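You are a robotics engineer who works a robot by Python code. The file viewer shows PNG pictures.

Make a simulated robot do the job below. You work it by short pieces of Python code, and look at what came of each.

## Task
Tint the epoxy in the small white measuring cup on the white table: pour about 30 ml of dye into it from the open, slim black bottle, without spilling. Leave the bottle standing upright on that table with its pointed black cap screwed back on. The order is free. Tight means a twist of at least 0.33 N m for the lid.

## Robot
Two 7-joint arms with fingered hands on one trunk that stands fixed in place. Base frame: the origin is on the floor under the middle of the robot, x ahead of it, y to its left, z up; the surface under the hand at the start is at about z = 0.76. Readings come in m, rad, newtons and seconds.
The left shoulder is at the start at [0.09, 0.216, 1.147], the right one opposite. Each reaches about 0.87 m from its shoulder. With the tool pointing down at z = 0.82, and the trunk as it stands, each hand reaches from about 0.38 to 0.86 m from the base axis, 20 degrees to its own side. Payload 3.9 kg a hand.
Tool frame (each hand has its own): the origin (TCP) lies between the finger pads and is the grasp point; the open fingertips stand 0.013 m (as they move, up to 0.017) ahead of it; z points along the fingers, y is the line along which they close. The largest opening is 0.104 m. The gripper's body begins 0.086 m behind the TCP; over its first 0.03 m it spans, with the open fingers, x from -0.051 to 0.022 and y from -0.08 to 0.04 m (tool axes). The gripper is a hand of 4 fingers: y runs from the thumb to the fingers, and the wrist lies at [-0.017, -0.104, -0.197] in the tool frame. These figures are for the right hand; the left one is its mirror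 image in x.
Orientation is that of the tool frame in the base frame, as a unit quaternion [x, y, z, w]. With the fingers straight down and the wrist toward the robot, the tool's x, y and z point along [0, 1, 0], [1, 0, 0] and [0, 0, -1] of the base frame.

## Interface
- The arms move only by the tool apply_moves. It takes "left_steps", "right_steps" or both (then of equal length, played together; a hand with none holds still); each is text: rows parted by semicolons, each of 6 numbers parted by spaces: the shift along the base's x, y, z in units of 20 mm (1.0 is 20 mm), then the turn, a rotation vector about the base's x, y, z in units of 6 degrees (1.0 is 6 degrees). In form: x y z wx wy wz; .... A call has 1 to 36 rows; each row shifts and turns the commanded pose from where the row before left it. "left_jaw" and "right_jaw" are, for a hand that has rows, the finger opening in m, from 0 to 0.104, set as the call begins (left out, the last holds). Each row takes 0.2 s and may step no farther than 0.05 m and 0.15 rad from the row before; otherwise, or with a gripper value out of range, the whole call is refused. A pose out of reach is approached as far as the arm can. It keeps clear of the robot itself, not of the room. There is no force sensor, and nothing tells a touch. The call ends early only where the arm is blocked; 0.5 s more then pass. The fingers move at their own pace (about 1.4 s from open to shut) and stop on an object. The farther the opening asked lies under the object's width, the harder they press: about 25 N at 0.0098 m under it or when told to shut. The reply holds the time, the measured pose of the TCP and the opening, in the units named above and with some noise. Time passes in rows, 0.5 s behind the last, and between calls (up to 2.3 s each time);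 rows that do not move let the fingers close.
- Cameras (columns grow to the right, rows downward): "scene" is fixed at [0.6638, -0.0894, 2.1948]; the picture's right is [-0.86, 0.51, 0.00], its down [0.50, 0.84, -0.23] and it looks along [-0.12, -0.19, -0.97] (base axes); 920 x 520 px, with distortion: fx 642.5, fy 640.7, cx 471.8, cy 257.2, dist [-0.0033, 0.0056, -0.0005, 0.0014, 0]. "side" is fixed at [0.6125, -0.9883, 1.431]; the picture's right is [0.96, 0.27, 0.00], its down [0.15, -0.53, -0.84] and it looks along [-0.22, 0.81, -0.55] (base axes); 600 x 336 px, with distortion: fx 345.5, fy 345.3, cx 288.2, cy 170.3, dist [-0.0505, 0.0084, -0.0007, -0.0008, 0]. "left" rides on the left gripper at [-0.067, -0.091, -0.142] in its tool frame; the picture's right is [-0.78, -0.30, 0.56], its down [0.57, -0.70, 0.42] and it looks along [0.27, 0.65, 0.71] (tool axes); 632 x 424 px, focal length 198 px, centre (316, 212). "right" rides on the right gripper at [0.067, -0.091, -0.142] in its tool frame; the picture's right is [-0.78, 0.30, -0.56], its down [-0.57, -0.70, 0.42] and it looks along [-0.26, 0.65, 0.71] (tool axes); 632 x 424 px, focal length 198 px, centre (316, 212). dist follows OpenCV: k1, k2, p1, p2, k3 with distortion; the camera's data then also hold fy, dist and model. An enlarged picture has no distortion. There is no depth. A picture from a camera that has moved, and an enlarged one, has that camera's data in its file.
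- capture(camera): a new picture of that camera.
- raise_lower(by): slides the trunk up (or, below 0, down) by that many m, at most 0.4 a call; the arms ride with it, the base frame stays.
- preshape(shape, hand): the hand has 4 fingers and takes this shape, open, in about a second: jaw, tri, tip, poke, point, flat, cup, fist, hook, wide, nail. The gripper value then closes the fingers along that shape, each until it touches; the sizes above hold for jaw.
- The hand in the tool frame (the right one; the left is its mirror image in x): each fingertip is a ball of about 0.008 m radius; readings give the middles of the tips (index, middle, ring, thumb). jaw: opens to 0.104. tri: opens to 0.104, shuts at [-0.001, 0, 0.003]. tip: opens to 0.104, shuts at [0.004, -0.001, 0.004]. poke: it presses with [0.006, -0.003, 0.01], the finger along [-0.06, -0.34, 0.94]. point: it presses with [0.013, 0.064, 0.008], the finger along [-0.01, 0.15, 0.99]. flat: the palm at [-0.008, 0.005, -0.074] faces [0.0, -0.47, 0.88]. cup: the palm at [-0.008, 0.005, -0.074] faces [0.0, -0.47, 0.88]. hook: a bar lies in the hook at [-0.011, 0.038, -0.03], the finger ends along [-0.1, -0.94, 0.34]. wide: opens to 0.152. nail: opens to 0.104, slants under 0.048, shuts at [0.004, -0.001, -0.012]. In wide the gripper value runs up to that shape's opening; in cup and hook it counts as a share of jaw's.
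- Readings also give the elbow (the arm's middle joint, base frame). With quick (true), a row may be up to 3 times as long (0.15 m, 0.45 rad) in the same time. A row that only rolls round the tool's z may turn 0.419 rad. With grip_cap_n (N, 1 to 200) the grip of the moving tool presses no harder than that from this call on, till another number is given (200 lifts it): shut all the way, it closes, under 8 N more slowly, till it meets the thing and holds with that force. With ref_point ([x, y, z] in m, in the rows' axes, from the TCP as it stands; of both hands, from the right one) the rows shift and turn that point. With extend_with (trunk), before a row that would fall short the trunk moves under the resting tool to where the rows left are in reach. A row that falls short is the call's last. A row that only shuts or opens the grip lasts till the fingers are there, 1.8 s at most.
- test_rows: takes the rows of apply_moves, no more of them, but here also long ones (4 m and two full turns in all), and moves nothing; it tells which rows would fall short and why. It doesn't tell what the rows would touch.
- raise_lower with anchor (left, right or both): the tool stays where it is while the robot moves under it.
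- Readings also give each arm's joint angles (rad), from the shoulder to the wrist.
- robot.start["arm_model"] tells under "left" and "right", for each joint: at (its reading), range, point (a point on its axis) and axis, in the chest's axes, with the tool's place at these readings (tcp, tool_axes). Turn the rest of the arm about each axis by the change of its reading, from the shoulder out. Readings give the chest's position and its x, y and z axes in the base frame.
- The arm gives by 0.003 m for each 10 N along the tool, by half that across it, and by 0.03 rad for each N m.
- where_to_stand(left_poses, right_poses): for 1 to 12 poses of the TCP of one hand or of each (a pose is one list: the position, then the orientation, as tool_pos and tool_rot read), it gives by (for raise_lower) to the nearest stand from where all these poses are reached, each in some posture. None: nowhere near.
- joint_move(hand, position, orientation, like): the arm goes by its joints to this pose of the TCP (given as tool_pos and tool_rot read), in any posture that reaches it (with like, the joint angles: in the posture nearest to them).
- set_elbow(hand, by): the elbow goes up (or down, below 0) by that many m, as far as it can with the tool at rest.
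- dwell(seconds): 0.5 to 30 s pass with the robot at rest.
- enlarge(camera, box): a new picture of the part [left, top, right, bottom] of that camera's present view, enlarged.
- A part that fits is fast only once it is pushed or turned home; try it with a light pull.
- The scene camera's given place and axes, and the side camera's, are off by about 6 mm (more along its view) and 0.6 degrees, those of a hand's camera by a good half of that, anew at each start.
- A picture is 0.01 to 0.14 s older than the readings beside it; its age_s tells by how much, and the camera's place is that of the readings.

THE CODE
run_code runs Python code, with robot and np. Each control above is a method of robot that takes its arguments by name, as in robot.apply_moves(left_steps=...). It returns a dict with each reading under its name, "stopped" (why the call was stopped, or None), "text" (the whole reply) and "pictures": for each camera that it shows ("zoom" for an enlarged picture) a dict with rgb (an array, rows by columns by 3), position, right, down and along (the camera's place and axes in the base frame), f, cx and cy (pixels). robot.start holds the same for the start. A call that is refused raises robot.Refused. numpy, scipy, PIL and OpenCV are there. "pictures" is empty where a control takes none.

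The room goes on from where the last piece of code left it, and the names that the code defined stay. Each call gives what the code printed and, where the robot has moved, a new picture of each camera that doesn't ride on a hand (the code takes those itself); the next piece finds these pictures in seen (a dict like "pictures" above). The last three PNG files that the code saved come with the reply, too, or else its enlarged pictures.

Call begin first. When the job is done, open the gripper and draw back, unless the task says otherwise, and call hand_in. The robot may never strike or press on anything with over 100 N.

Request:
begin()

```text
The code runs in /workdir/runs/start0.
clock: 0.0
left_tool_pos: [0.5067, 0.0063, 1.1944]
left_tool_rot: [0.707, 0.707, -0.001, 0.001]
left_width: 0.1034
left_shape: jaw
left_fingertips: [[-0.0128, 0.0587, 0.0026], [0.0106, 0.0603, 0.0039], [0.0353, 0.0604, -0.0004], [-0.0001, -0.0601, 0.001]]
left_joint angles: [1.81, 0.909, -0.934, 1.623, -1.763, 1.766, -2.077]
left_elbow: [0.3285, 0.3329, 1.2621]
right_tool_pos: [0.44, -0.4298, 1.1106]
right_tool_rot: [0.707, 0.707, 0.0, 0.0]
right_width: 0.1035
right_shape: jaw
right_fingertips: [[0.0121, 0.0599, 0.003], [-0.0116, 0.0595, 0.0043], [-0.0356, 0.0579, 0.0002], [-0.0006, -0.0604, 0.0003]]
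right_joint angles: [0.047, 1.253, 0.689, 2.201, 1.388, -1.777, 0.431]
right_elbow: [0.1006, -0.503, 1.0521]
trunk travel left (down, up): [-0.575, 0.365]
chest position: [0.0003, -0.0004, 1.1228]
chest axes: [[1.0, 0.0, -0.0002], [0.0, 1.0, 0.0001], [0.0002, -0.0001, 1.0]]
at 0 s; pictures: scene, side
```

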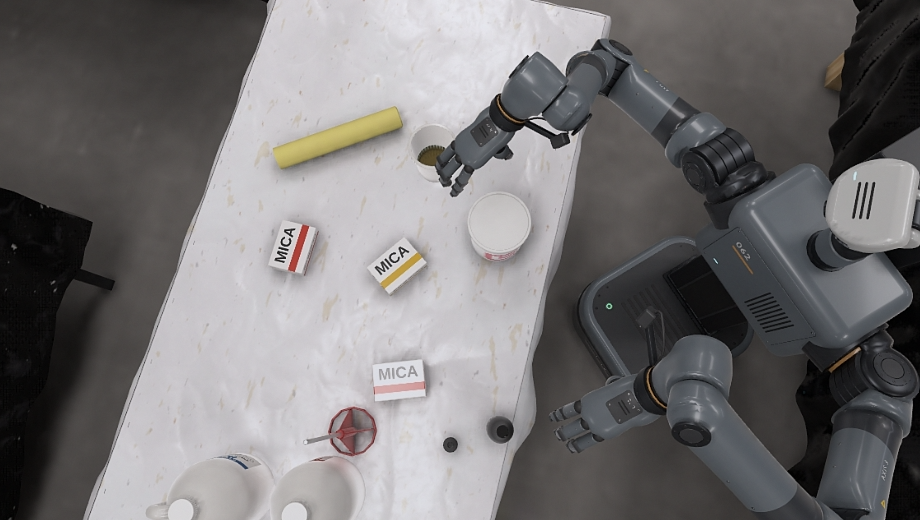

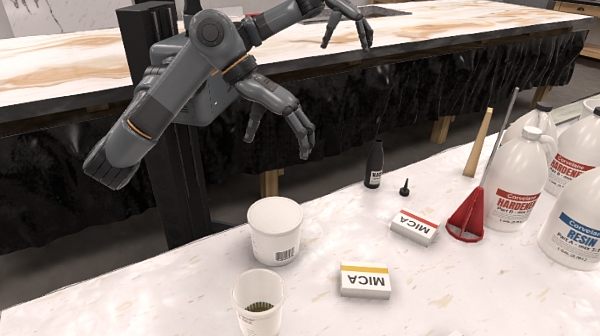

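```python
import numpy as np, cv2
from PIL import Image
print(robot.start.keys())
print(robot.start['arm_model'])
for k,v in robot.start['pictures'].items():
    print(k,{a:b for a,b in v.items() if a!='rgb'})
def save(p,name):
    Image.fromarray(p['rgb'] if isinstance(p,dict) else p).save(name)
r=robot.enlarge(camera='side',box=[340,120,440,220]); zA=r['pictures']['zoom']; save(zA,'a.png'); print({a:b for a,b in zA.items() if a!='rgb'}, zA['rgb'].shape)
r=robot.enlarge(camera='side',box=[210,246,310,336]); zB=r['pictures']['zoom']; save(zB,'b.png')
r=robot.enlarge(camera='scene',box=[420,390,540,480]); zC=r['pictures']['zoom']; save(zC,'c.png')
```

```text
dict_keys(['stopped', 'text', 'clock', 'left_tool_pos', 'left_tool_rot', 'left_width', 'left_shape', 'left_fingertips', 'left_joint angles', 'left_elbow', 'right_tool_pos', 'right_tool_rot', 'right_width', 'right_shape', 'right_fingertips', 'right_joint angles', 'right_elbow', 'trunk travel left (down, up)', 'chest position', 'chest axes', 'pictures', 'arm_model'])
{'left': {'at': [1.80973, 0.90862, -0.93462, 1.62333, -1.76226, 1.76558, -2.07764], 'range': [[-1.15192, 2.96706], [-0.40143, 2.56563], [-2.56563, 2.56563], [0.03491, 2.51327], [-2.86234, 2.86234], [-2.00713, 2.00713], [-3.00197, 3.00197]], 'point': [[0.0698, 0.1537, 0.0001], [0.0898, 0.2157, 0.0243], [0.1589, 0.2581, 0.0551], [0.3294, 0.3322, 0.1406], [0.3823, 0.2519, 0.2], [0.4005, 0.0232, 0.2699], [0.4336, 0.0232, 0.226]], 'axis': [[0.0, -0.9554, -0.2954], [-0.2369, -0.287, 0.9282], [-0.7971, -0.4888, -0.3546], [0.5206, -0.2586, -0.8137], [-0.2638, 0.8577, -0.4413], [0.6981, 0.4855, 0.5263], [-0.602, 0.0001, 0.7985]], 'slides': [False, False, False, False, False, False, False], 'tcp': [0.505, 0.0064, 0.0733], 'tool_axes': [[0.0, 1.0, -0.0001], [1.0, 0.0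, 0.0002], [0.0002, -0.0001, -1.0]]}, 'right': {'at': [0.04712, 1.2535, 0.68888, 2.20156, 1.38719, -1.77727, 0.43057], 'range': [[-1.15192, 2.96706], [-0.40143, 2.56563], [-2.56563, 2.56563], [0.03491, 2.51327], [-2.86234, 2.86234], [-2.00713, 2.00713], [-3.00197, 3.00197]], 'point': [[0.0698, -0.1534, 0.0001], [0.0708, -0.2229, 0.0001], [0.0732, -0.3053, -0.0269], [0.1009, -0.5032, -0.0709], [0.1787, -0.4848, 0.0091], [0.3352, -0.446, 0.1866], [0.3683, -0.446, 0.1427]], 'axis': [[0.0, -0.9553, 0.2956], [-0.9989, -0.0139, -0.0451], [0.0273, -0.9499, -0.3113], [-0.6647, -0.2498, 0.7041], [0.5869, 0.4086, 0.699], [0.3332, -0.9087, 0.2514], [0.602, -0.0002, -0.7985]], 'slides': [False, False, False, False, False, False, False], 'tcp': [0.4397, -0.4293, -0.0099], 'tool_axes': [[0.0001, 1.0, -0.0002], [1.0, -0.0001, 0.0002], [0.0002, -0.0002, -1.0]]}}
scene {'position': array([ 0.6638, -0.0894,  2.1948]), 'right': array([-0.858 ,  0.5137,  0.    ]), 'down': array([ 0.5004,  0.8358, -0.226 ]), 'along': array([-0.1161, -0.1939, -0.9741]), 'f': 642.5, 'cx': 471.8, 'cy': 257.2, 'fy': 640.7, 'dist': array([-0.0033,  0.0056, -0.0005,  0.0014,  0.    ]), 'model': 'radial', 'age_s': 0.085}
right {'position': array([ 0.3494, -0.3622,  1.2535]), 'right': array([ 0.2963, -0.7748,  0.5585]), 'down': array([-0.7008, -0.5737, -0.424 ]), 'along': array([ 0.6489, -0.2657, -0.7129]), 'f': 198.5, 'cx': 316.0, 'cy': 212.0, 'age_s': 0.042}
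left {'position': array([ 0.4139, -0.0612,  1.3365]), 'right': array([-0.2977, -0.7758, -0.5563]), 'down': array([-0.7015,  0.573 , -0.4237]), 'along': array([ 0.6475,  0.2641, -0.7148]), 'f': 198.5, 'cx': 316.0, 'cy': 212.0, 'age_s': 0.025}
side {'position': array([ 0.6125, -0.9883,  1.431 ]), 'right': array([0.9639, 0.2664, 0.    ]), 'down': array([ 0.1462, -0.5291, -0.8359]), 'along': array([-0.2227,  0.8057, -0.5489]), 'f': 345.5, 'cx': 288.2, 'cy': 170.3, 'fy': 345.3, 'dist': array([-0.0505,  0.0084, -0.0007, -0.0008,  0.    ]), 'model': 'radial', 'age_s': 0.101}
{'position': array([ 0.6125, -0.9883,  1.431 ]), 'right': array([0.9639, 0.2664, 0.    ]), 'down': array([ 0.1462, -0.5291, -0.8359]), 'along': array([-0.2227,  0.8057, -0.5489]), 'f': 1132.7, 'cx': -37.0, 'cy': 166.6, 'age_s': 0.101} (332, 600, 3)
at 0 s; pictures: a.png, b.png, c.png
```

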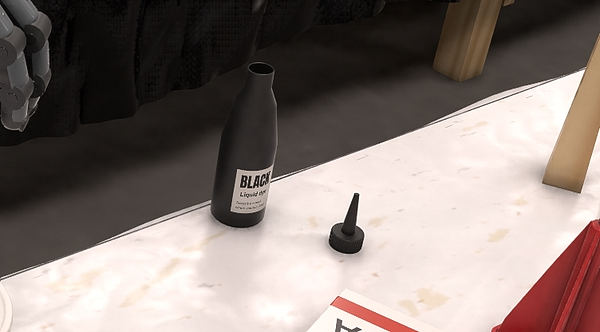

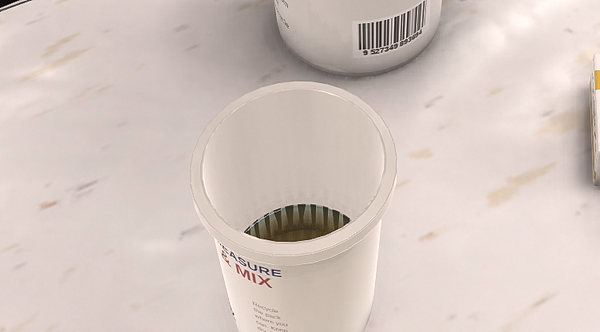

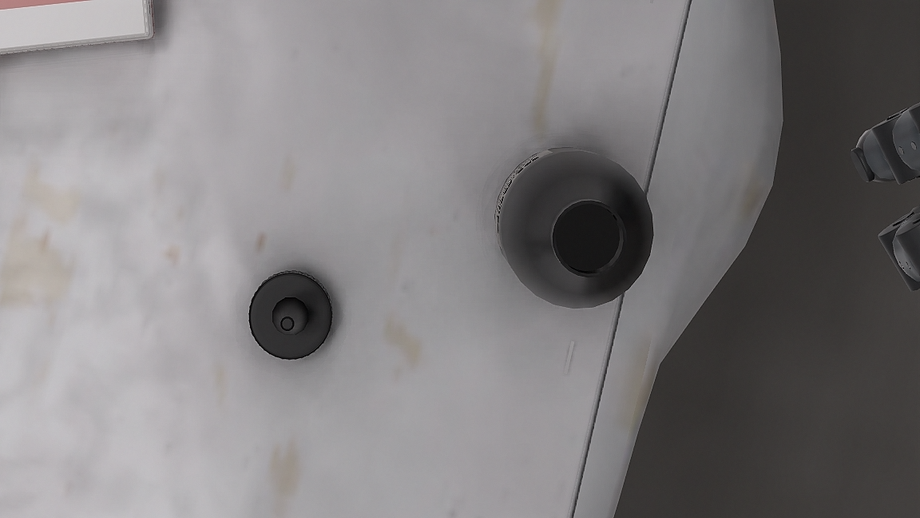

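```python
from scipy.spatial.transform import Rotation as Rot
np.set_printoptions(precision=4,suppress=True)
def ray(p,u,v):
    f=p['f']; fy=p.get('fy',f)
    if 'dist' in p:
        K=np.array([[f,0,p['cx']],[0,fy,p['cy']],[0,0,1.]])
        x,y=cv2.undistortPoints(np.array([[[u,v]]],float),K,np.array(p['dist'],float))[0,0]
    else: x,y=(u-p['cx'])/f,(v-p['cy'])/fy
    d=np.array(p['along'])+x*np.array(p['right'])+y*np.array(p['down'])
    return np.array(p['position'],float),d/np.linalg.norm(d)
def proj(p,X):
    d=np.array(X,float)-p['position']; z=d@p['along']; x=d@p['right']/z; y=d@p['down']/z
    if 'dist' in p:
        k1,k2,p1,p2,k3=p['dist']; r2=x*x+y*y; s=1+k1*r2+k2*r2*r2
        x,y=x*s+2*p1*x*y+p2*(r2+2*x*x), y*s+p1*(r2+2*y*y)+2*p2*x*y
    return np.array([p['cx']+p['f']*x,p['cy']+p.get('fy',p['f'])*y])
def onz(p,u,v,z):
    o,d=ray(p,u,v); return o+d*(z-o[2])/d[2]
def tri(*rs):
    A=np.zeros((3,3));b=np.zeros(3)
    for o,d in rs:
        M=np.eye(3)-np.outer(d,d);A+=M;b+=M@o
    X=np.linalg.solve(A,b)
    return X,[float(np.linalg.norm(np.cross(X-o,d))) for o,d in rs]
print('mouth',tri(ray(zA,260.5,68),ray(zC,588,236)))
print('captip',tri(ray(zA,357,194),ray(zC,287,324)))
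print('capdisc',tri(ray(zA,347,234),ray(zC,290,316)))
print(zC['f'])
r=robot.enlarge(camera='scene',box=[390,110,490,190]); zD=r['pictures']['zoom']; save(zD,'a.png')
for c,n in (('left','b.png'),('right','c.png')):
    p=robot.capture(camera=c)['pictures'][c]; save(p,n)
```

```text
mouth (array([ 0.6347, -0.0192,  0.9303]), [0.003538718569782661, 0.003538718569782598])
captip (array([ 0.7406, -0.0425,  0.8231]), [0.004034742249007558, 0.004034742249007559])
capdisc (array([ 0.7404, -0.0427,  0.7762]), [0.004554173131251558, 0.004554173131251361])
3674.9
at 0 s; pictures: a.png, b.png, c.png
```

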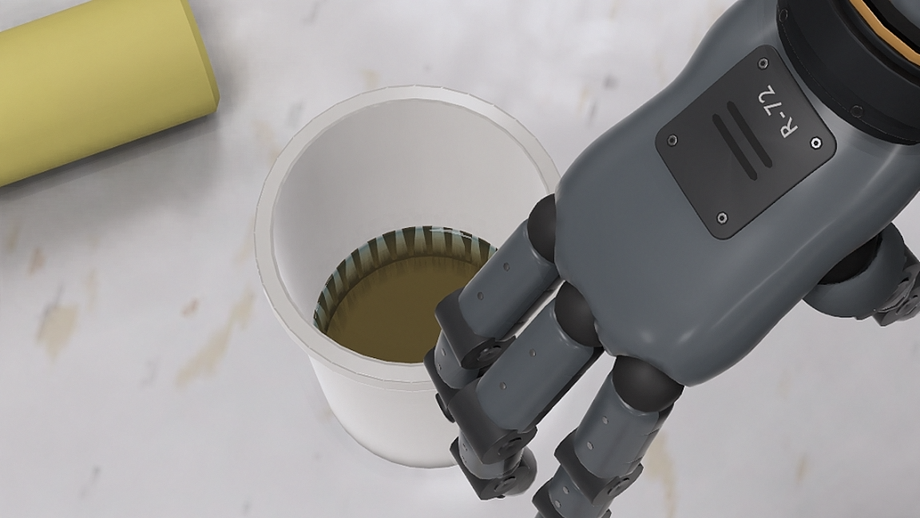

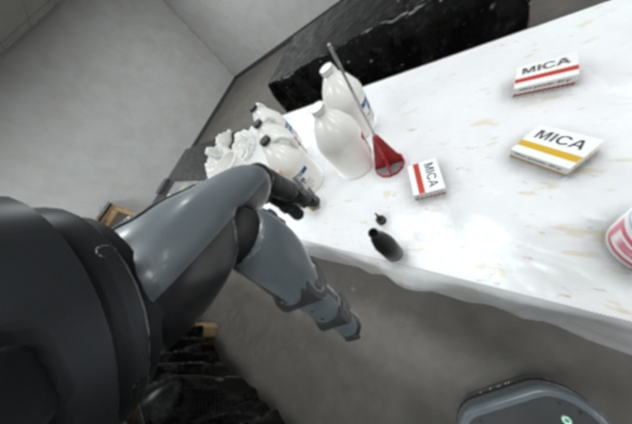

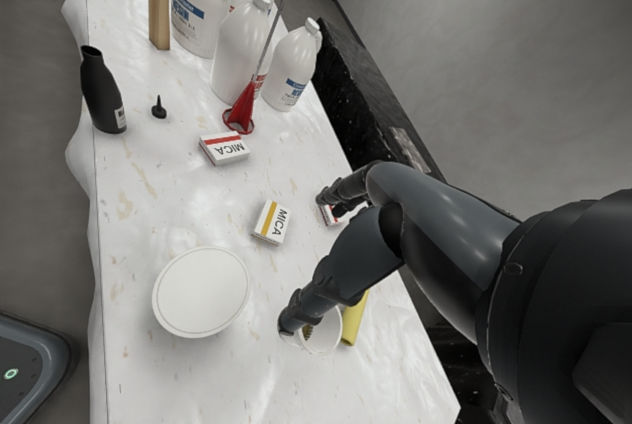

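```python
print('cup rim',tri(ray(zB,294,172),ray(zD,411,238)))
S=robot.start['pictures']['scene']; D=robot.start['pictures']['side']
for n,(u,v) in dict(tub=(499,222),mica_y=(397,265),mica_r=(294,247),mica_p=(399,380),funnel=(352,430),jug1=(318,490),jug2=(215,490),rollA=(400,117),rollB=(277,157),e1=(610,20),e2=(570,190),e3=(530,370),e4=(490,519),f1=(270,5),f2=(90,519)).items():
    print(n,onz(S,u,v,0.76),onz(S,u,v,0.80))
print('tubtop',tri(ray(S,499,222),ray(D,275,215)))
zr=0.87
for uv in [(254,238),(411,85),(411,390)]: print(onz(zD,*uv,zr))
for uv in [(191,172),(397,172),(294,81),(294,256)]: print(onz(zB,*uv,zr))
r=robot.enlarge(camera='side',box=[354,132,394,194]); zA2=r['pictures']['zoom']; save(zA2,'a.png'); print(zA2['f'])
r=robot.enlarge(camera='side',box=[389,174,419,200]); zA3=r['pictures']['zoom']; save(zA3,'b.png'); print(zA3['f'])
r=robot.enlarge(camera='right',box=[60,30,200,150]); zA4=r['pictures']['zoom']; save(zA4,'c.png'); print(zA4['f'])
```

```text
cup rim (array([ 0.4516, -0.6072,  0.8855]), [0.0026416945390699336, 0.0026416945390699623])
tub [ 0.3954 -0.4148  0.76  ] [ 0.4029 -0.4057  0.8   ]
mica_y [ 0.649  -0.4471  0.76  ] [ 0.6494 -0.4372  0.8   ]
mica_r [ 0.8319 -0.6062  0.76  ] [ 0.8272 -0.5918  0.8   ]
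mica_p [ 0.7727 -0.2189  0.76  ] [ 0.7697 -0.2153  0.8   ]
funnel [ 0.9124 -0.1783  0.76  ] [ 0.9054 -0.1758  0.8   ]
jug1 [ 1.0332 -0.107   0.76  ] [ 1.0229 -0.1065  0.8   ]
jug2 [ 1.2208 -0.219   0.76  ] [ 1.2053 -0.2154  0.8   ]
rollA [ 0.4626 -0.7633  0.76  ] [ 0.4683 -0.7445  0.8   ]
rollB [ 0.7649 -0.8241  0.76  ] [ 0.7621 -0.8036  0.8   ]
e1 [-0.1184 -0.7223  0.76  ] [-0.0966 -0.7046  0.8   ]
e2 [ 0.2115 -0.3959  0.76  ] [ 0.2241 -0.3874  0.8   ]
e3 [ 0.5143 -0.0897  0.76  ] [ 0.5184 -0.0897  0.8   ]
e4 [0.7505 0.129  0.76  ] [0.7481 0.123  0.8   ]
f1 [ 0.5939 -1.1995  0.76  ] [ 0.5958 -1.1686  0.8   ]
f2 [ 1.4717 -0.3015  0.76  ] [ 1.4491 -0.2956  0.8   ]
tubtop (array([ 0.4162, -0.3865,  0.8867]), [0.0028547363687978855, 0.002854736368797812])
[ 0.4978 -0.6404  0.87  ]
[ 0.4234 -0.6617  0.87  ]
[ 0.4794 -0.5652  0.87  ]
[ 0.3914 -0.611   0.87  ]
[ 0.497  -0.5818  0.87  ]
[ 0.4235 -0.5383  0.87  ]
[ 0.4608 -0.643   0.87  ]
1840.3
4360.0
701.4
at 0 s; pictures: a.png, b.png, c.png
```

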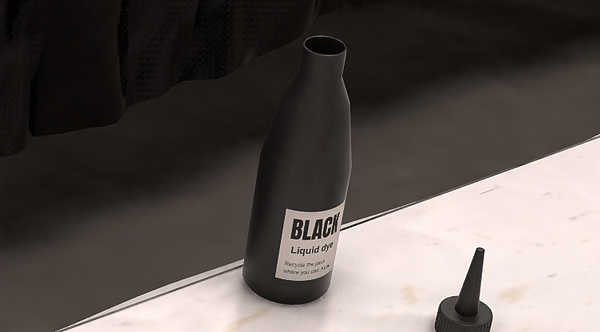

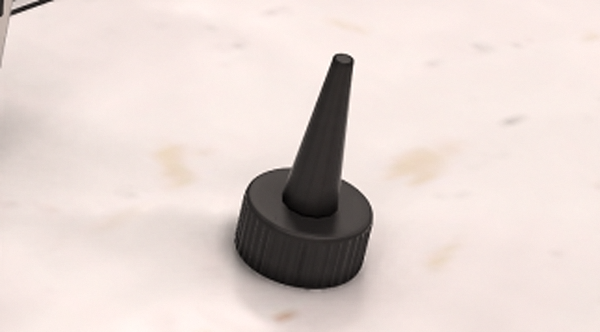

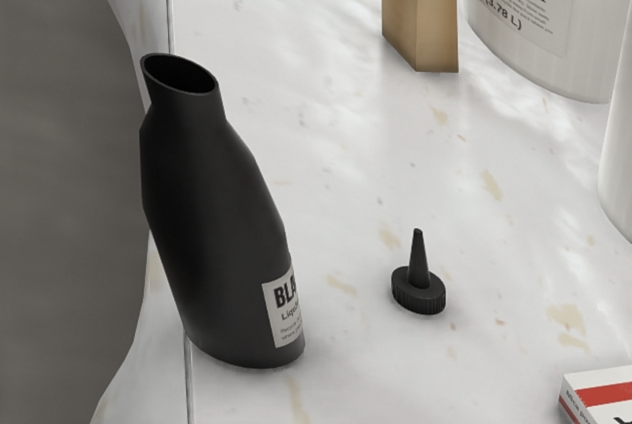

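```python
AM=robot.start['arm_model']; CH=np.array(robot.start['chest position'])
def fk(h,q,chest=None,allpts=False):
    m=AM[h]; R=np.eye(3); t=np.zeros(3); pts=[]; axs=[]
    for i in range(7):
        a=np.array(m['axis'][i]); a=a/np.linalg.norm(a); p=np.array(m['point'][i])
        pts.append(R@p+t); axs.append(R@a)
        Ri=Rot.from_rotvec(a*(q[i]-m['at'][i])).as_matrix()
        t=R@(p-Ri@p)+t; R=R@Ri
    c=CH if chest is None else chest
    P=R@np.array(m['tcp'])+t+c; Q=R@np.array(m['tool_axes']).T
    if allpts: return P,Q,np.array(pts)+c,np.array(axs)
    return P,Q
def ik(h,P,Q,q0,chest=None,it=150,center=0.02):
    rg=np.array(AM[h]['range']); q=np.array(q0,float); mid=rg.mean(1); half=(rg[:,1]-rg[:,0])/2
    for k in range(it):
        p,R,pts,axs=fk(h,q,chest,True)
        e=np.r_[P-p,0.3*Rot.from_matrix(Q@R.T).as_rotvec()]
        J=np.vstack([np.cross(axs,p-pts).T,0.3*axs.T])
        Jp=J.T@np.linalg.inv(J@J.T+1e-4*np.eye(6))
        u=(q-mid)/half
        dq=Jp@e+(np.eye(7)-Jp@J)@(-center*10*u**5)*(k<it-10)
        n=np.abs(dq).max()
        if n>0.3: dq*=0.3/n
        q=np.clip(q+dq,rg[:,0]+0.02,rg[:,1]-0.02)
        if n<1e-4: break
    p,R=fk(h,q,chest)
    err=np.linalg.norm(P-p)+0.3*np.linalg.norm(Rot.from_matrix(Q@R.T).as_rotvec())
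    return q,err,np.minimum(q-rg[:,0],rg[:,1]-q).min()
print(fk('right',robot.start['right_joint angles']))
r=robot.enlarge(camera='side',box=[200,50,340,170]); save(r['pictures']['zoom'],'a.png')
r=robot.enlarge(camera='scene',box=[482,414,522,446]); z=r['pictures']['zoom']; 
save(np.clip(z['rgb'].astype(float)*3.5,0,255).astype(np.uint8),'b.png')
r=robot.enlarge(camera='scene',box=[530,330,750,470]); save(r['pictures']['zoom'],'c.png')
```

```text
(array([ 0.44  , -0.4297,  1.1127]), array([[ 0.0003,  1.    , -0.    ],
       [ 1.    , -0.0003,  0.0015],
       [ 0.0015, -0.    , -1.    ]]))
at 0 s; pictures: a.png, b.png, c.png
```

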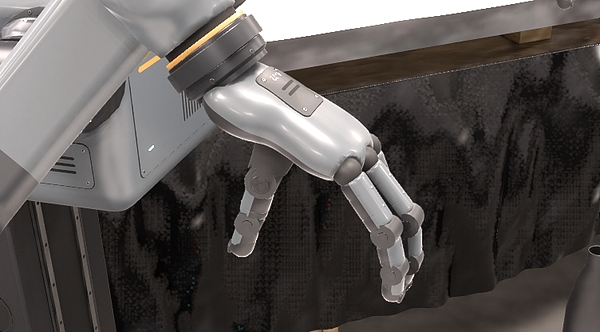

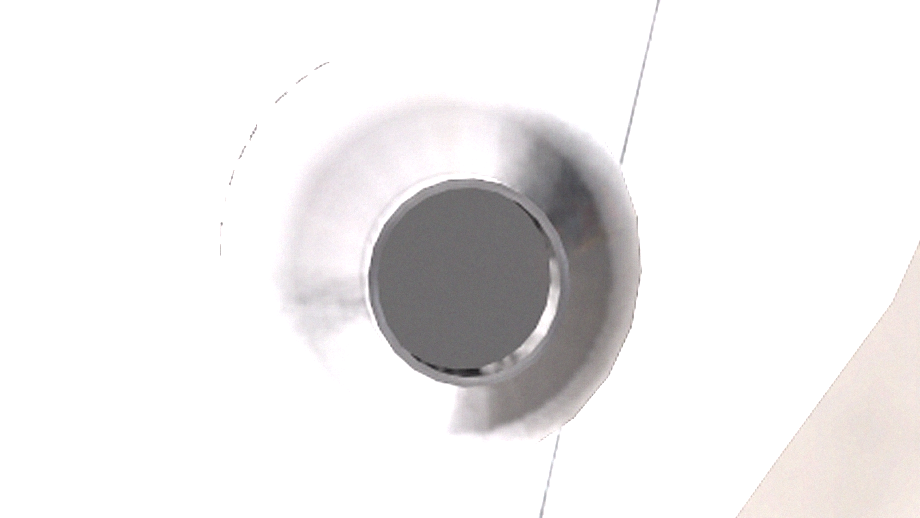

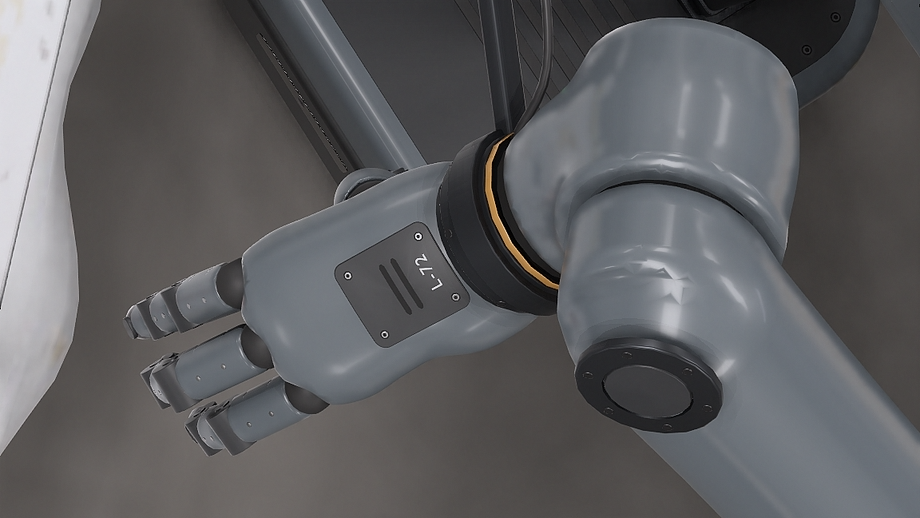

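```python
ST={k:v for k,v in robot.start.items()}
def upd(r):
    for k,v in r.items():
        if k not in('pictures','text'): ST[k]=v
    if r.get('stopped'): print('STOPPED:',r['stopped'])
    return r
def meas(h): return np.array(ST[h+'_tool_pos'],float),Rot.from_quat(ST[h+'_tool_rot']).as_matrix()
CMD={h:meas(h) for h in('left','right')}
def rowsto(P0,Q0,P,Q,n=None,v=0.03,w=0.1):
    rv=Rot.from_matrix(Q@Q0.T).as_rotvec(); d=np.array(P)-P0
    if n is None: n=max(1,int(np.ceil(max(np.linalg.norm(d)/v,np.linalg.norm(rv)/w))))
    return [np.r_[d/n,rv/n]]*n
def txt(rows): return '; '.join(' '.join('%.5f'%x for x in np.r_[r[:3]/0.02,np.degrees(r[3:])/6]) for r in rows)
def play(h,rows,jaw=None,**kw):
    r=None
    for i in range(0,len(rows),36):
        ch=rows[i:i+36]; a={h+'_steps':txt(ch)}
        if jaw is not None and i==0: a[h+'_jaw']=jaw
        r=upd(robot.apply_moves(**a,**kw))
        P,Q=CMD[h]
        for x in ch: P=P+x[:3]; Q=Rot.from_rotvec(x[3:]).as_matrix()@Q
        CMD[h]=(P,Q)
        if r.get('stopped'):
            print(r['text']); CMD[h]=meas(h); raise RuntimeError('stopped')
    return r
def smooth(P0,Q0,P,Q,v=0.03,w=0.1,n=None):
    rv=Rot.from_matrix(Q@Q0.T).as_rotvec(); d=np.array(P)-P0
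    if n is None: n=max(1,int(np.ceil(1.57*max(np.linalg.norm(d)/v,np.linalg.norm(rv)/w))))
    s=np.diff(0.5-0.5*np.cos(np.linspace(0,np.pi,n+1)))
    return [np.r_[d*k,rv*k] for k in s]
def go(h,P=None,Q=None,jaw=None,v=0.03,w=0.1,n=None,**kw):
    P0,Q0=CMD[h]; P=P0 if P is None else np.array(P,float); Q=Q0 if Q is None else Q
    return play(h,smooth(P0,Q0,P,Q,v,w,n),jaw,**kw)
def rep(h):
    P,Q=meas(h); print(h,'pos',P,'err',P-CMD[h][0],'roterr deg',np.degrees(Rot.from_matrix(Q@CMD[h][1].T).as_rotvec()),'w',ST[h+'_width'],'q',ST[h+'_joint angles'],'elbow',ST[h+'_elbow'],'t',ST['clock'])
def Rz(d): return Rot.from_euler('z',d,degrees=True).as_matrix()
def Rax(a,d): return Rot.from_rotvec(np.array(a,float)/np.linalg.norm(a)*np.radians(d)).as_matrix()
def az(d): return np.array([np.cos(np.radians(d)),np.sin(np.radians(d)),0])
QD=np.array([[0,1,0],[1,0,0],[0,0,-1.]]).T
def Qside(a,pitch=0):
    z=az(a); x=np.array([0,0,1.]); y=np.cross(z,x)
    return Rax(y,-pitch)@np.array([x,y,z]).T
print(Qside(0,10))
B=np.array([0.635,-0.019,0.835]); CUP=np.array([0.452,-0.607,0.885])
q=np.array(ST['right_joint angles'])
for a in (30,45,60):
    qq,e,m=ik('right',B,Qside(a),q); P,Q,pts,_=fk('right',qq,None,True); print(a,qq,round(e,4),round(m,2),'elbow',pts[3],'wrist',pts[5])
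qg=qq
for a in (0,15,30,45):
  for g in (50,):
    qq=qg
    for th in (0,30,60,80,100):
        Q=Rax(az(a-g),-th)@Qside(a); P=CUP+[0,0,0.05 if th>50 else 0.15]-Q[:,0]*0.095
        qq,e,m=ik('right',P,Q,qq); _,_,pts,_=fk('right',qq,None,True); print(a,g,th,qq.round(2),round(e,4),round(m,2),'elbow',pts[3].round(2),'wrist',pts[5].round(2),'tcp',P.round(2))
```

```text
[[ 0.1736  0.      0.9848]
 [ 0.     -1.      0.    ]
 [ 0.9848  0.     -0.1736]]
30 [-0.1649 -0.3814 -0.0664  1.7282  0.6658  0.007   0.1123] 0.2415 0.02 elbow [ 0.0594 -0.1144  0.8537] wrist [ 0.4001 -0.1497  0.7773]
45 [-0.0939 -0.3814 -0.1907  1.5832 -0.095  -0.0088  1.1908] 0.0542 0.02 elbow [ 0.0766 -0.111   0.8549] wrist [ 0.4205 -0.1091  0.8074]
60 [ 0.0262 -0.0083 -0.3761  1.6228  0.2208 -0.0804  1.3523] 0.0 0.39 elbow [ 0.1055 -0.2098  0.8346] wrist [ 0.4463 -0.137   0.8183]
0 50 0 [-0.22  0.05  0.64  2.04  0.12 -0.33  1.62] 0.0 0.45 elbow [ 0.03 -0.25  0.84] wrist [ 0.26 -0.5   0.92] tcp [ 0.45 -0.61  0.94]
0 50 30 [-0.33  0.22  0.69  2.13  0.19 -0.54  1.27] 0.0 0.39 elbow [-0.01 -0.3   0.85] wrist [ 0.22 -0.53  0.98] tcp [ 0.42 -0.64  0.95]
0 50 60 [-0.38  0.22  0.67  2.05  0.06 -0.52  0.89] 0.0 0.47 elbow [-0.02 -0.3   0.86] wrist [ 0.21 -0.54  0.95] tcp [ 0.39 -0.66  0.89]
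0 50 80 [-0.33  0.26  0.69  2.12 -0.01 -0.71  0.6 ] 0.0 0.39 elbow [-0.01 -0.31  0.86] wrist [ 0.22 -0.53  1.  ] tcp [ 0.38 -0.67  0.92]
0 50 100 [-0.26  0.31  0.66  2.16 -0.14 -0.88  0.35] 0.0 0.35 elbow [ 0.01 -0.33  0.86] wrist [ 0.25 -0.51  1.04] tcp [ 0.38 -0.67  0.95]
15 50 0 [-0.4   0.33  0.65  2.03  0.92 -0.32  1.2 ] 0.0 0.48 elbow [-0.03 -0.33  0.87] wrist [ 0.24 -0.56  0.92] tcp [ 0.45 -0.61  0.94]
15 50 30 [-0.24  0.29  0.9   2.05  0.93 -0.71  0.63] 0.0 0.47 elbow [ 0.01 -0.33  0.86] wrist [ 0.21 -0.59  0.98] tcp [ 0.42 -0.65  0.95]
15 50 60 [-0.23  0.26  0.91  1.97  0.83 -0.7   0.12] 0.0 0.54 elbow [ 0.02 -0.32  0.85] wrist [ 0.2  -0.6   0.95] tcp [ 0.4  -0.67  0.89]
15 50 80 [-0.2   0.29  0.9   2.04  0.62 -0.79 -0.02] 0.0 0.47 elbow [ 0.03 -0.33  0.86] wrist [ 0.21 -0.59  1.  ] tcp [ 0.4  -0.68  0.92]
15 50 100 [-0.19  0.34  0.83  2.11  0.4  -0.84 -0.13] 0.0 0.41 elbow [ 0.03 -0.34  0.86] wrist [ 0.23 -0.57  1.04] tcp [ 0.4  -0.68  0.95]
30 50 0 [-0.75  0.99  0.35  1.79  0.77  0.32  1.9 ] 0.0001 0.4 elbow [-0.07 -0.46  1.02] wrist [ 0.23 -0.61  0.92] tcp [ 0.45 -0.61  0.94]
30 50 30 [-0.81  1.06  0.47  1.66  0.3   0.3   1.96] 0.0 0.34 elbow [-0.07 -0.47  1.04] wrist [ 0.21 -0.66  0.98] tcp [ 0.44 -0.65  0.95]
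30 50 60 [-0.69  0.97  0.43  1.5  -0.11  0.3   1.74] 0.0 0.46 elbow [-0.06 -0.46  1.  ] wrist [ 0.21 -0.67  0.95] tcp [ 0.42 -0.68  0.89]
30 50 80 [-0.75  0.99  0.54  1.56 -0.43  0.21  1.77] 0.0 0.4 elbow [-0.07 -0.46  1.02] wrist [ 0.22 -0.65  1.  ] tcp [ 0.42 -0.69  0.92]
30 50 100 [-0.88  1.08  0.61  1.68 -0.48  0.04  1.6 ] 0.0 0.27 elbow [-0.08 -0.47  1.06] wrist [ 0.23 -0.63  1.04] tcp [ 0.42 -0.69  0.95]
45 50 0 [-0.77  1.37  0.1   1.53  0.78  0.77  2.14] 0.0001 0.38 elbow [-0.02 -0.5   1.09] wrist [ 0.24 -0.67  0.92] tcp [ 0.45 -0.61  0.94]
45 50 30 [-0.7   1.28  0.27  1.33  0.27  0.72  2.1 ] 0.0 0.45 elbow [-0.02 -0.5   1.07] wrist [ 0.24 -0.72  0.98] tcp [ 0.45 -0.65  0.95]
45 50 60 [-0.52  1.16  0.24  1.16 -0.06  0.69  1.75] 0.0 0.63 elbow [-0.01 -0.49  1.03] wrist [ 0.23 -0.73  0.95] tcp [ 0.44 -0.69  0.89]
45 50 80 [-0.49  1.03  0.52  1.22 -0.6   0.66  1.79] 0.0 0.66 elbow [-0.01 -0.47  1.  ] wrist [ 0.24 -0.71  1.  ] tcp [ 0.44 -0.7   0.92]
45 50 100 [-0.4   0.88  0.76  1.35 -1.13  0.7   1.83] 0.0 0.75 elbow [-0.01 -0.46  0.97] wrist [ 0.24 -0.68  1.04] tcp [ 0.44 -0.7   0.95]
at 0 s; pictures: none, as the robot has not moved
```

```python
def zoom(c,box): return robot.enlarge(camera=c,box=[int(round(b)) for b in box])['pictures']['zoom']
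def cap(c): return robot.capture(camera=c)['pictures'][c]
BOXS=[226,264,294,320]
sd0=zoom('side',BOXS); save(sd0,'a.png'); print(sd0['f'])
go('right',[0.48,-0.72,1.08]); rep('right')
BOXC=[400,118,470,186]
sc0=zoom('scene',BOXC); save(sc0,'b.png'); print(sc0['f'])
p=cap('right'); u,v=proj(p,[0.452,-0.607,0.84]); print(u,v)
rc0=zoom('right',[u-70,v-55,u+70,v+55]); save(rc0,'c.png'); print(rc0['f'])
```

```text
1998.9
right pos [ 0.48   -0.7203  1.0802] err [ 0.     -0.0003  0.0002] roterr deg [0. 0. 0.] w 0.1035 q [0.492, 1.491, 0.213, 0.991, 1.436, -1.531, -0.461] elbow [0.1499, -0.5048, 1.1322] t 3.7
4873.2
164.98425677900894 273.034609339054
765.2
at 4 s; pictures: scene, side, a.png, b.png, c.png
```

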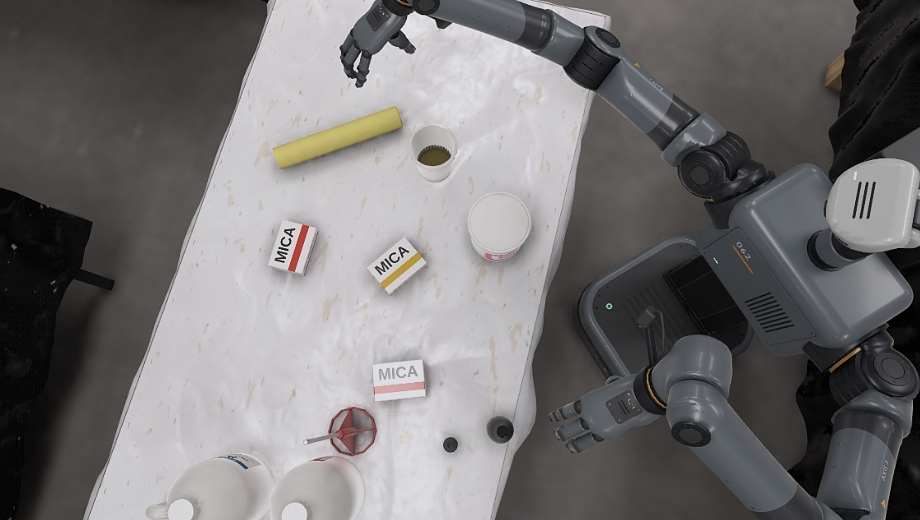

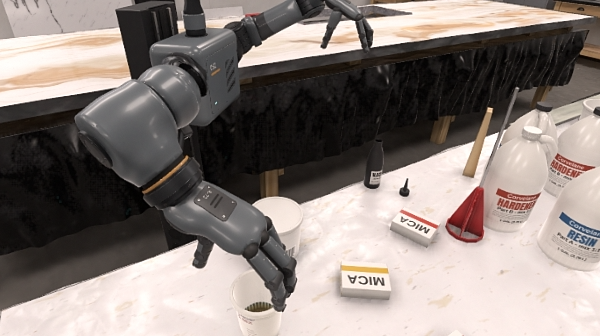

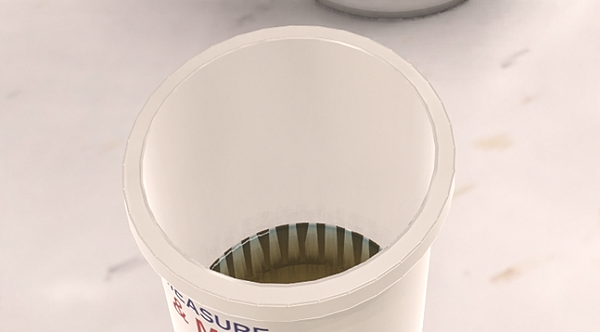

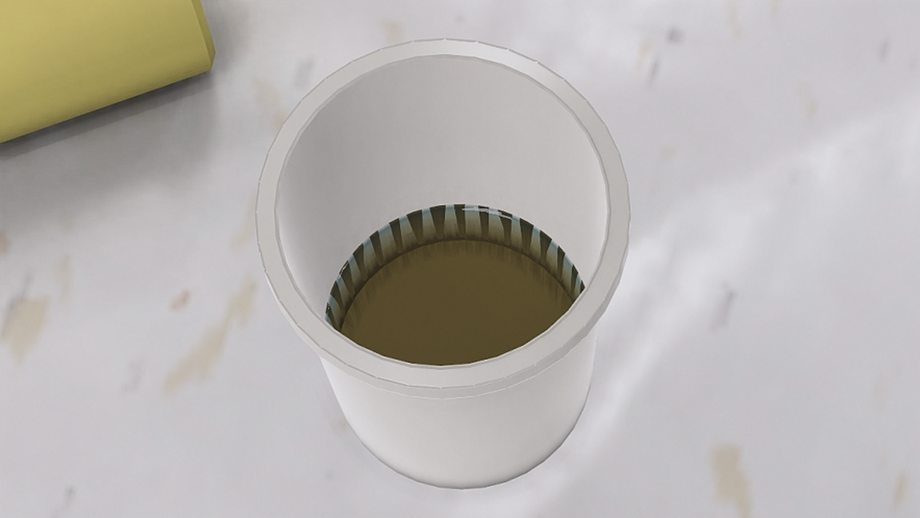

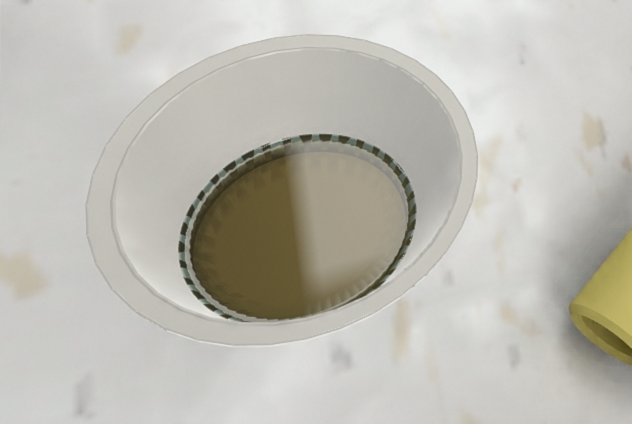

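```python
from scipy.optimize import least_squares
from scipy.ndimage import map_coordinates, gaussian_filter
def circ(c,r,angs): return np.array([np.array(c)+r*az(a) for a in angs])
def fitc(p,uv,z=None,xy=None,x0=None):
    def f(x):
        zz=x[0] if z is None else z
        P=np.array([onz(p,u,v,zz)[:2] for u,v in uv])
        c=xy if xy is not None else x[2:4]
        return np.linalg.norm(P-c,axis=1)-x[1]
    s=least_squares(f,x0,loss='soft_l1',f_scale=0.0003)
    return s.x,np.std(s.fun)
def edges(p,c,r,angs,dr=0.002,mode='dark',sig=0.8):
    g=gaussian_filter(p['rgb'].astype(float).mean(2),sig); out=[]
    for a in angs:
        rr=np.linspace(r-dr,r+dr,81); uv=np.array([proj(p,np.array(c)+x*az(a)) for x in (rr[0],rr[-1])]); uv=np.linspace(uv[0],uv[1],81)
        s=map_coordinates(g,[uv[:,1],uv[:,0]],order=1); d=np.gradient(s)
        i=np.argmax(d) if mode=='dark' else np.argmax(np.abs(d)); out.append(uv[i])
    return np.array(out)
rim={}
rim['sc']=fitc(sc0,[(275,215),(440,54),(609,215),(441,366),(321,103),(559,100),(322,318),(560,319)],z=0.885,x0=[0.885,0.05,0.45,-0.6])
rim['sd']=fitc(sd0,[(141,168),(297,38),(437,152),(280,283),(196,70),(391,63),(175,247),(386,248)],z=0.885,x0=[0.885,0.05,0.45,-0.6])
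rim['rc']=fitc(rc0,[(112,205),(310,47),(463,145),(255,322),(170,97),(420,79),(420,245),(150,290)],z=0.885,x0=[0.885,0.05,0.45,-0.6])
print(rim)
def liqpts(p,thr=130):
    g=p['rgb'].astype(float).mean(2)
    m=(gaussian_filter(g,0.7)<thr).astype(np.uint8)
    return m
for n,p,uv in (('sc',sc0,[(326,310),(340,268),(375,229),(420,208),(457,204),(500,210),(545,233),(575,266),(585,287)]),('sd',sd0,[(209,266),(250,236),(305,222),(350,229),(381,246)]),('rc',rc0,[(179,258),(195,203),(250,153),(320,134),(385,149),(416,205),(400,259),(230,318),(190,294)])):
    print(n,fitc(p,uv,xy=rim[n][0][2:4],x0=[0.8,0.04]))
print('base',fitc(sc0,[(335,400),(360,445),(410,479),(462,489),(520,476),(570,435),(590,385)],xy=rim['sc'][0][2:4],x0=[0.76,0.04]))
```

```text
{'sc': (array([ 0.885 ,  0.048 ,  0.4522, -0.6093]), np.float64(0.0002627821197940238)), 'sd': (array([ 0.885 ,  0.0478,  0.4463, -0.6001]), np.float64(0.000365818930065863)), 'rc': (array([ 0.885 ,  0.0478,  0.4536, -0.6012]), np.float64(0.0009224240945677963))}
sc (array([0.7938, 0.0406]), np.float64(0.000599012294089883))
sd (array([0.7912, 0.0416]), np.float64(0.0004190036585503329))
rc (array([0.7902, 0.0408]), np.float64(0.0009761862843664144))
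base (array([0.7655, 0.042 ]), np.float64(0.0008530343829578727))
at 4 s; pictures: none, as the robot has not moved
```

```python
def wall(c,a,z): return np.r_[c,z]+(0.048-0.075*(0.885-z))*az(a)
def level(p,c,angs,z0=0.83,z1=0.782):
    g=gaussian_filter(p['rgb'].astype(float).mean(2),0.8); out=[]
    zs=np.linspace(z0,z1,481)
    for a in angs:
        uv=np.linspace(0,1,481)[:,None]
        pts=np.array([proj(p,wall(c,a,z)) for z in zs[::20]])
        uv=np.c_[np.interp(np.arange(481),np.arange(0,481,20),pts[:,0]),np.interp(np.arange(481),np.arange(0,481,20),pts[:,1])]
        s=map_coordinates(g,[uv[:,1],uv[:,0]],order=1,mode='nearest')
        ok=np.where(s<0.72*np.median(s[:100]))[0]
        if len(ok)==0 or ok[0]<60 or np.median(s[:100])<130: out.append(np.nan); continue
        i=ok[0]; hi=np.median(s[max(0,i-60):max(1,i-30)]); lo=s[i:i+30].min(); t=(hi+lo)/2
        j=i-30+np.where(s[i-30:]<t)[0][0]
        out.append(zs[j])
    return np.array(out)
ASC=np.arange(-175,-50,2.5); ASD=np.arange(80,146,2.)
L0sc=level(sc0,rim['sc'][0][2:4],ASC); L0sd=level(sd0,rim['sd'][0][2:4],ASD)
print(L0sc*1000,L0sd*1000)
def gauge(show=False):
    a=zoom('scene',BOXC); b=zoom('side',BOXS)
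    da=level(a,rim['sc'][0][2:4],ASC)-L0sc; db=level(b,rim['sd'][0][2:4],ASD)-L0sd
    if show: print((da*1000).round(1),(db*1000).round(1))
    return np.nanmedian(da)*1000*5.35,np.nanmedian(db)*1000*5.35,a,b
print(gauge(True)[:2])
# plan approach
Qg=Qside(55,10)
Ppre=np.array([0.635,-0.019,0.835])-0.10*az(55)+[0,0,0.02]
P1=np.array([0.50,-0.30,1.08])
rows=smooth(*CMD['right'],P1,Qside(30,40))+smooth(P1,Qside(30,40),Ppre+[0,0,0.1],Qg)
print(len(rows))
print(robot.test_rows(right_steps=txt(rowsto(*CMD['right'],P1,Qside(30,40),n=12)+rowsto(P1,Qside(30,40),Ppre+[0,0,0.1],Qg,n=12)+rowsto(Ppre+[0,0,0.1],Qg,Ppre,Qg,n=3)+rowsto(Ppre,Qg,B,Qg,n=3)))['text'])
```

```text
[788.4 788.9 790.  789.7 789.2 790.5 790.5 790.4 789.8 790.8 790.9 790.9
 790.2 791.2 791.2 791.5 788.  791.7 791.6 791.3 790.9 791.5 791.7 791.7
 791.1 792.  792.1 792.1 791.5 792.2 792.4 792.3 791.7 792.5 792.6 792.2
 791.9 792.2 792.9 793.  792.2 793.2 793.3 793.4 792.5 793.5 793.6 793.8
 792.1 793.5] [791.2 791.  790.6 790.5 791.2 791.3 791.4 791.  791.  791.5 791.6 791.6
 791.2 791.4 791.8 791.8 791.8 791.3 791.5 791.9 792.  792.  791.7 791.6
 792.2 792.2 792.3 792.2 791.8 792.3 792.5 792.6 790.8]
[0.  0.  0.  0.  0.  0.  0.  0.  0.  0.  0.  0.  0.  0.  0.  0.  0.  0.
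 0.  0.  0.  0.  0.  0.  0.  0.  0.  0.  0.  0.  0.  0.1 0.  0.  0.  0.
 0.  0.  0.  0.  0.  0.  0.  0.  0.  0.  0.  0.  0.1 0. ] [ nan  0.   0.   0.   0.   0.   0.   0.   0.   0.   0.   0.  -0.1  0.
  0.   0.   0.   0.   0.   0.   0.   0.   0.   0.   0.   0.   0.   0.
  0.   0.   0.   0.   0. ]
(np.float64(0.0), np.float64(0.0))
36
right hand would fall short: row 14, 15, 16, 17, 18, 19, 20, 21, 22, 23, 24, 25, 26, 27 (row 14: the arm would meet the robot's body; short by 0.021 m and 0.052 rad; another posture of the arm reaches the last pose; with extend_with the robot looks for a place from which the rows are in reach)
right fingertips at the last pose, as now bent (base frame): [[0.687, -0.048, 0.848], [0.686, -0.051, 0.825], [0.681, -0.058, 0.802], [0.587, 0.017, 0.837]]
at 4 s; pictures: scene, side, 020_zoom.png, 021_zoom.png
```

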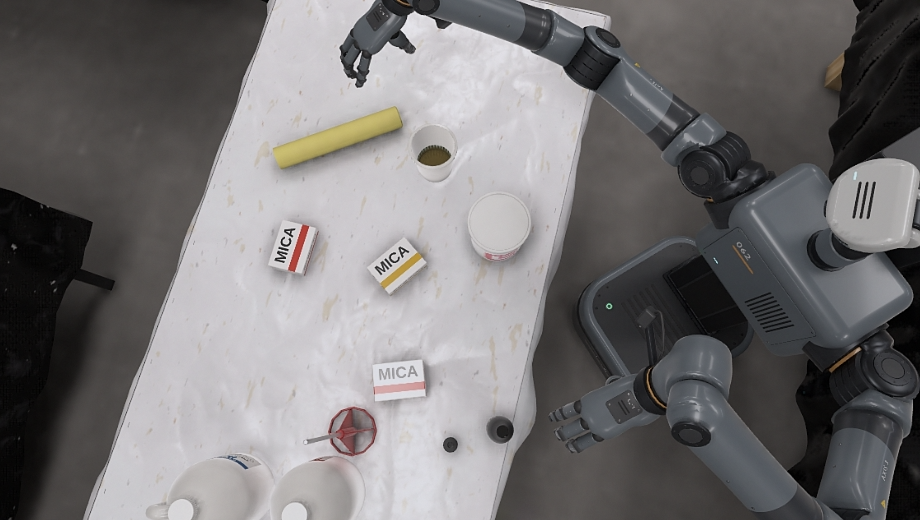

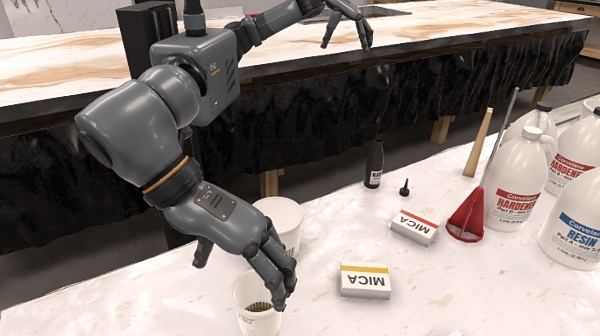

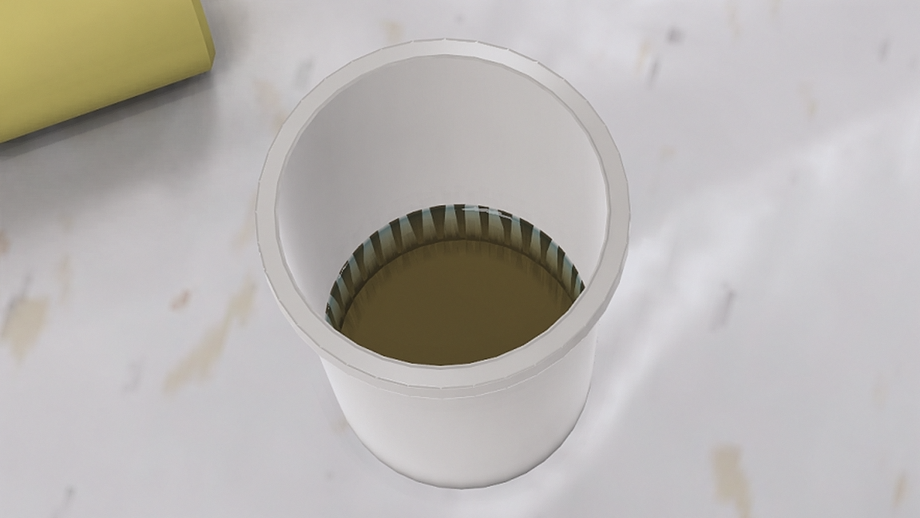

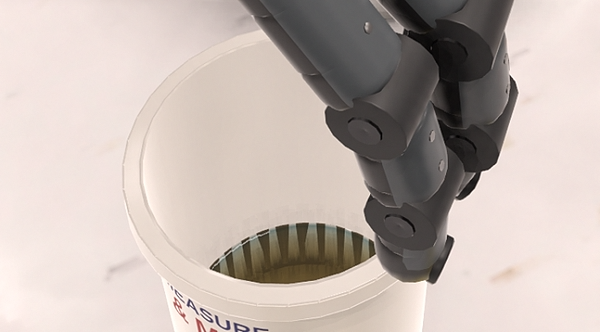

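```python
def path(h,wps,v=0.045,w=0.14):
    P,Q=CMD[h]; rows=[]
    for p,q in wps:
        p=np.array(p,float); rows+=rowsto(P,Q,p,q,v=v,w=w); P,Q=p,q
    return rows
def test(h,wps,v=0.1,w=0.3):
    rows=path(h,wps,v,w); t=robot.test_rows(**{h+'_steps':txt(rows)})['text']; print(len(rows),t.split('\n')[0])
test('left',[([0.52,0.28,1.15],QD)])
go('left',[0.52,0.28,1.15]); rep('left')
for a in (55,65,75):
    Qg=Qside(a,10); Ppre=B-0.09*az(a)+[0,0,0.015]
    print(a); test('right',[([0.62,-0.40,1.05],Qside(45,25)),(Ppre+[0,0,0.12],Qg),(Ppre,Qg),(B,Qg)])
```

```text
3 every row is in reach
left pos [0.5188 0.2789 1.1501] err [-0.0012 -0.0011  0.0001] roterr deg [0. 0. 0.] w 0.1034 q [1.29, 1.71, -0.749, 1.815, -1.499, 1.405, -2.634] elbow [0.1584, 0.4884, 1.2214] t 7.0
55
12 every row is in reach
65
12 every row is in reach
75
12 every row is in reach
at 7 s; pictures: scene, side
```

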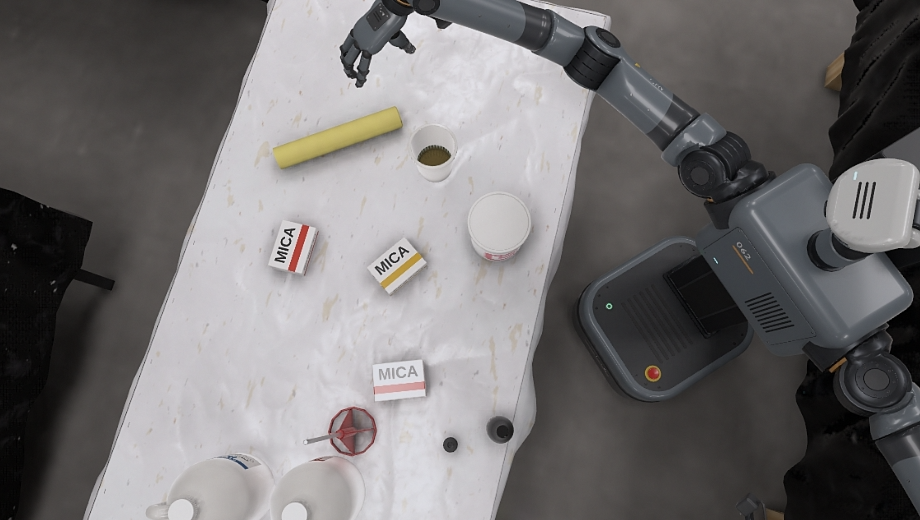

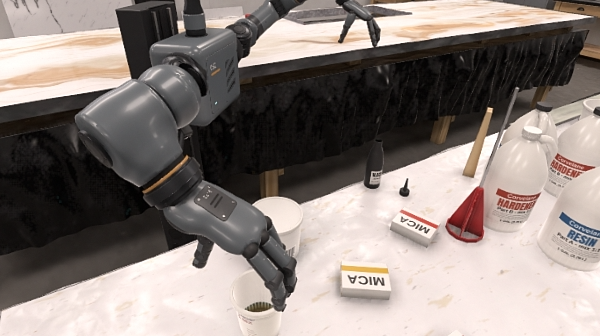

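```python
A=60; Qg=Qside(A,10); Ppre=B-0.09*az(A)+[0,0,0.015]
go('right',[0.62,-0.40,1.05],Qside(45,25)); rep('right')
go('right',Ppre+[0,0,0.12],Qg); rep('right')
p=cap('right'); save(p,'a.png'); rA=p
```

```text
right pos [ 0.62   -0.3991  1.0521] err [0.     0.0009 0.0021] roterr deg [-0.2256 -0.0644  0.0361] w 0.1039 q [0.112, 0.73, 0.318, 2.061, 0.777, -1.016, 1.368] elbow [0.1293, -0.4223, 0.9199] t 11.7
right pos [ 0.5899 -0.0961  0.9716] err [-0.0001  0.0008  0.0016] roterr deg [-0.0626 -0.1047  0.0552] w 0.1039 q [-0.017, 0.199, -0.286, 2.197, 0.201, -0.681, 1.478] elbow [0.0919, -0.2727, 0.8364] t 15.4
at 15 s; pictures: scene, side, a.png
```

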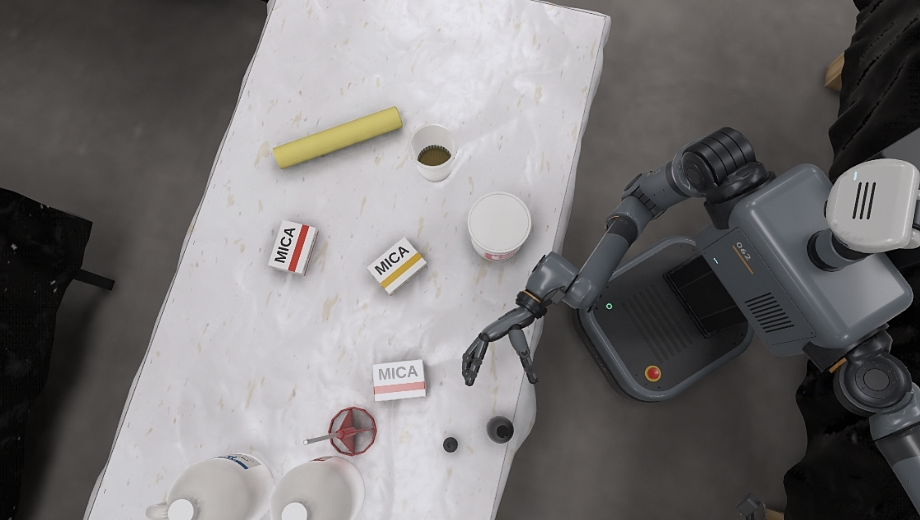

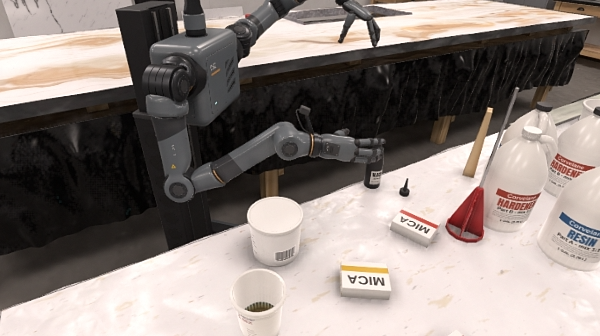

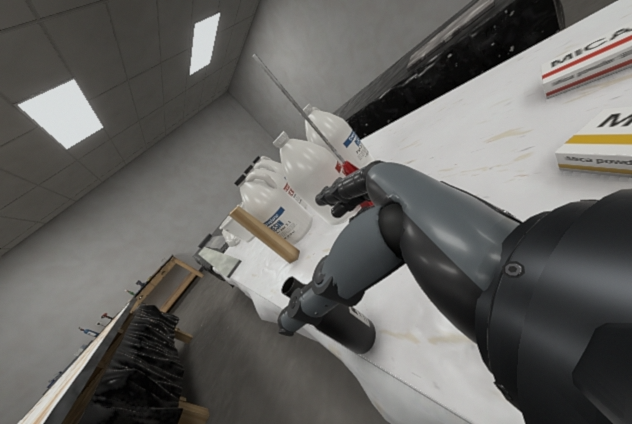

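```python
go('right',[Ppre[0],Ppre[1],0.835],v=0.025); rep('right')
def mark(p,pts,col=(255,0,0),img=None,r=3):
    im=np.ascontiguousarray(p['rgb'].copy() if img is None else img)
    for X in pts:
        u,v=proj(p,X)
        if abs(u)<5000 and abs(v)<5000: cv2.circle(im,(int(round(u*16)),int(round(v*16))),r*16,col,1,cv2.LINE_AA,4)
    return im
def tips(h):
    P,Q=meas(h); return [P+Q@np.array(t) for t in ST[h+'_fingertips']]
z=zoom('scene',[430,330,560,460]); save(mark(z,tips('right')+[[0.635,-0.019,0.93]]),'a.png'); zs1=z
z=zoom('side',[300,130,420,215]); save(mark(z,tips('right')+[[0.635,-0.019,0.93]]),'b.png'); zd1=z
z=zoom('right',[170,150,400,350]); save(mark(z,tips('right')+[[0.635,-0.019,h] for h in np.arange(0.76,0.935,0.01)]),'c.png'); zr1=z
```

```text
right pos [ 0.5906 -0.095   0.8357] err [0.0006 0.0019 0.0007] roterr deg [ 0.0772 -0.024   0.043 ] w 0.1039 q [-0.134, 0.204, -0.346, 1.922, 0.274, -0.298, 1.34] elbow [0.0581, -0.2719, 0.8358] t 17.6
at 18 s; pictures: scene, side, a.png, b.png, c.png
```

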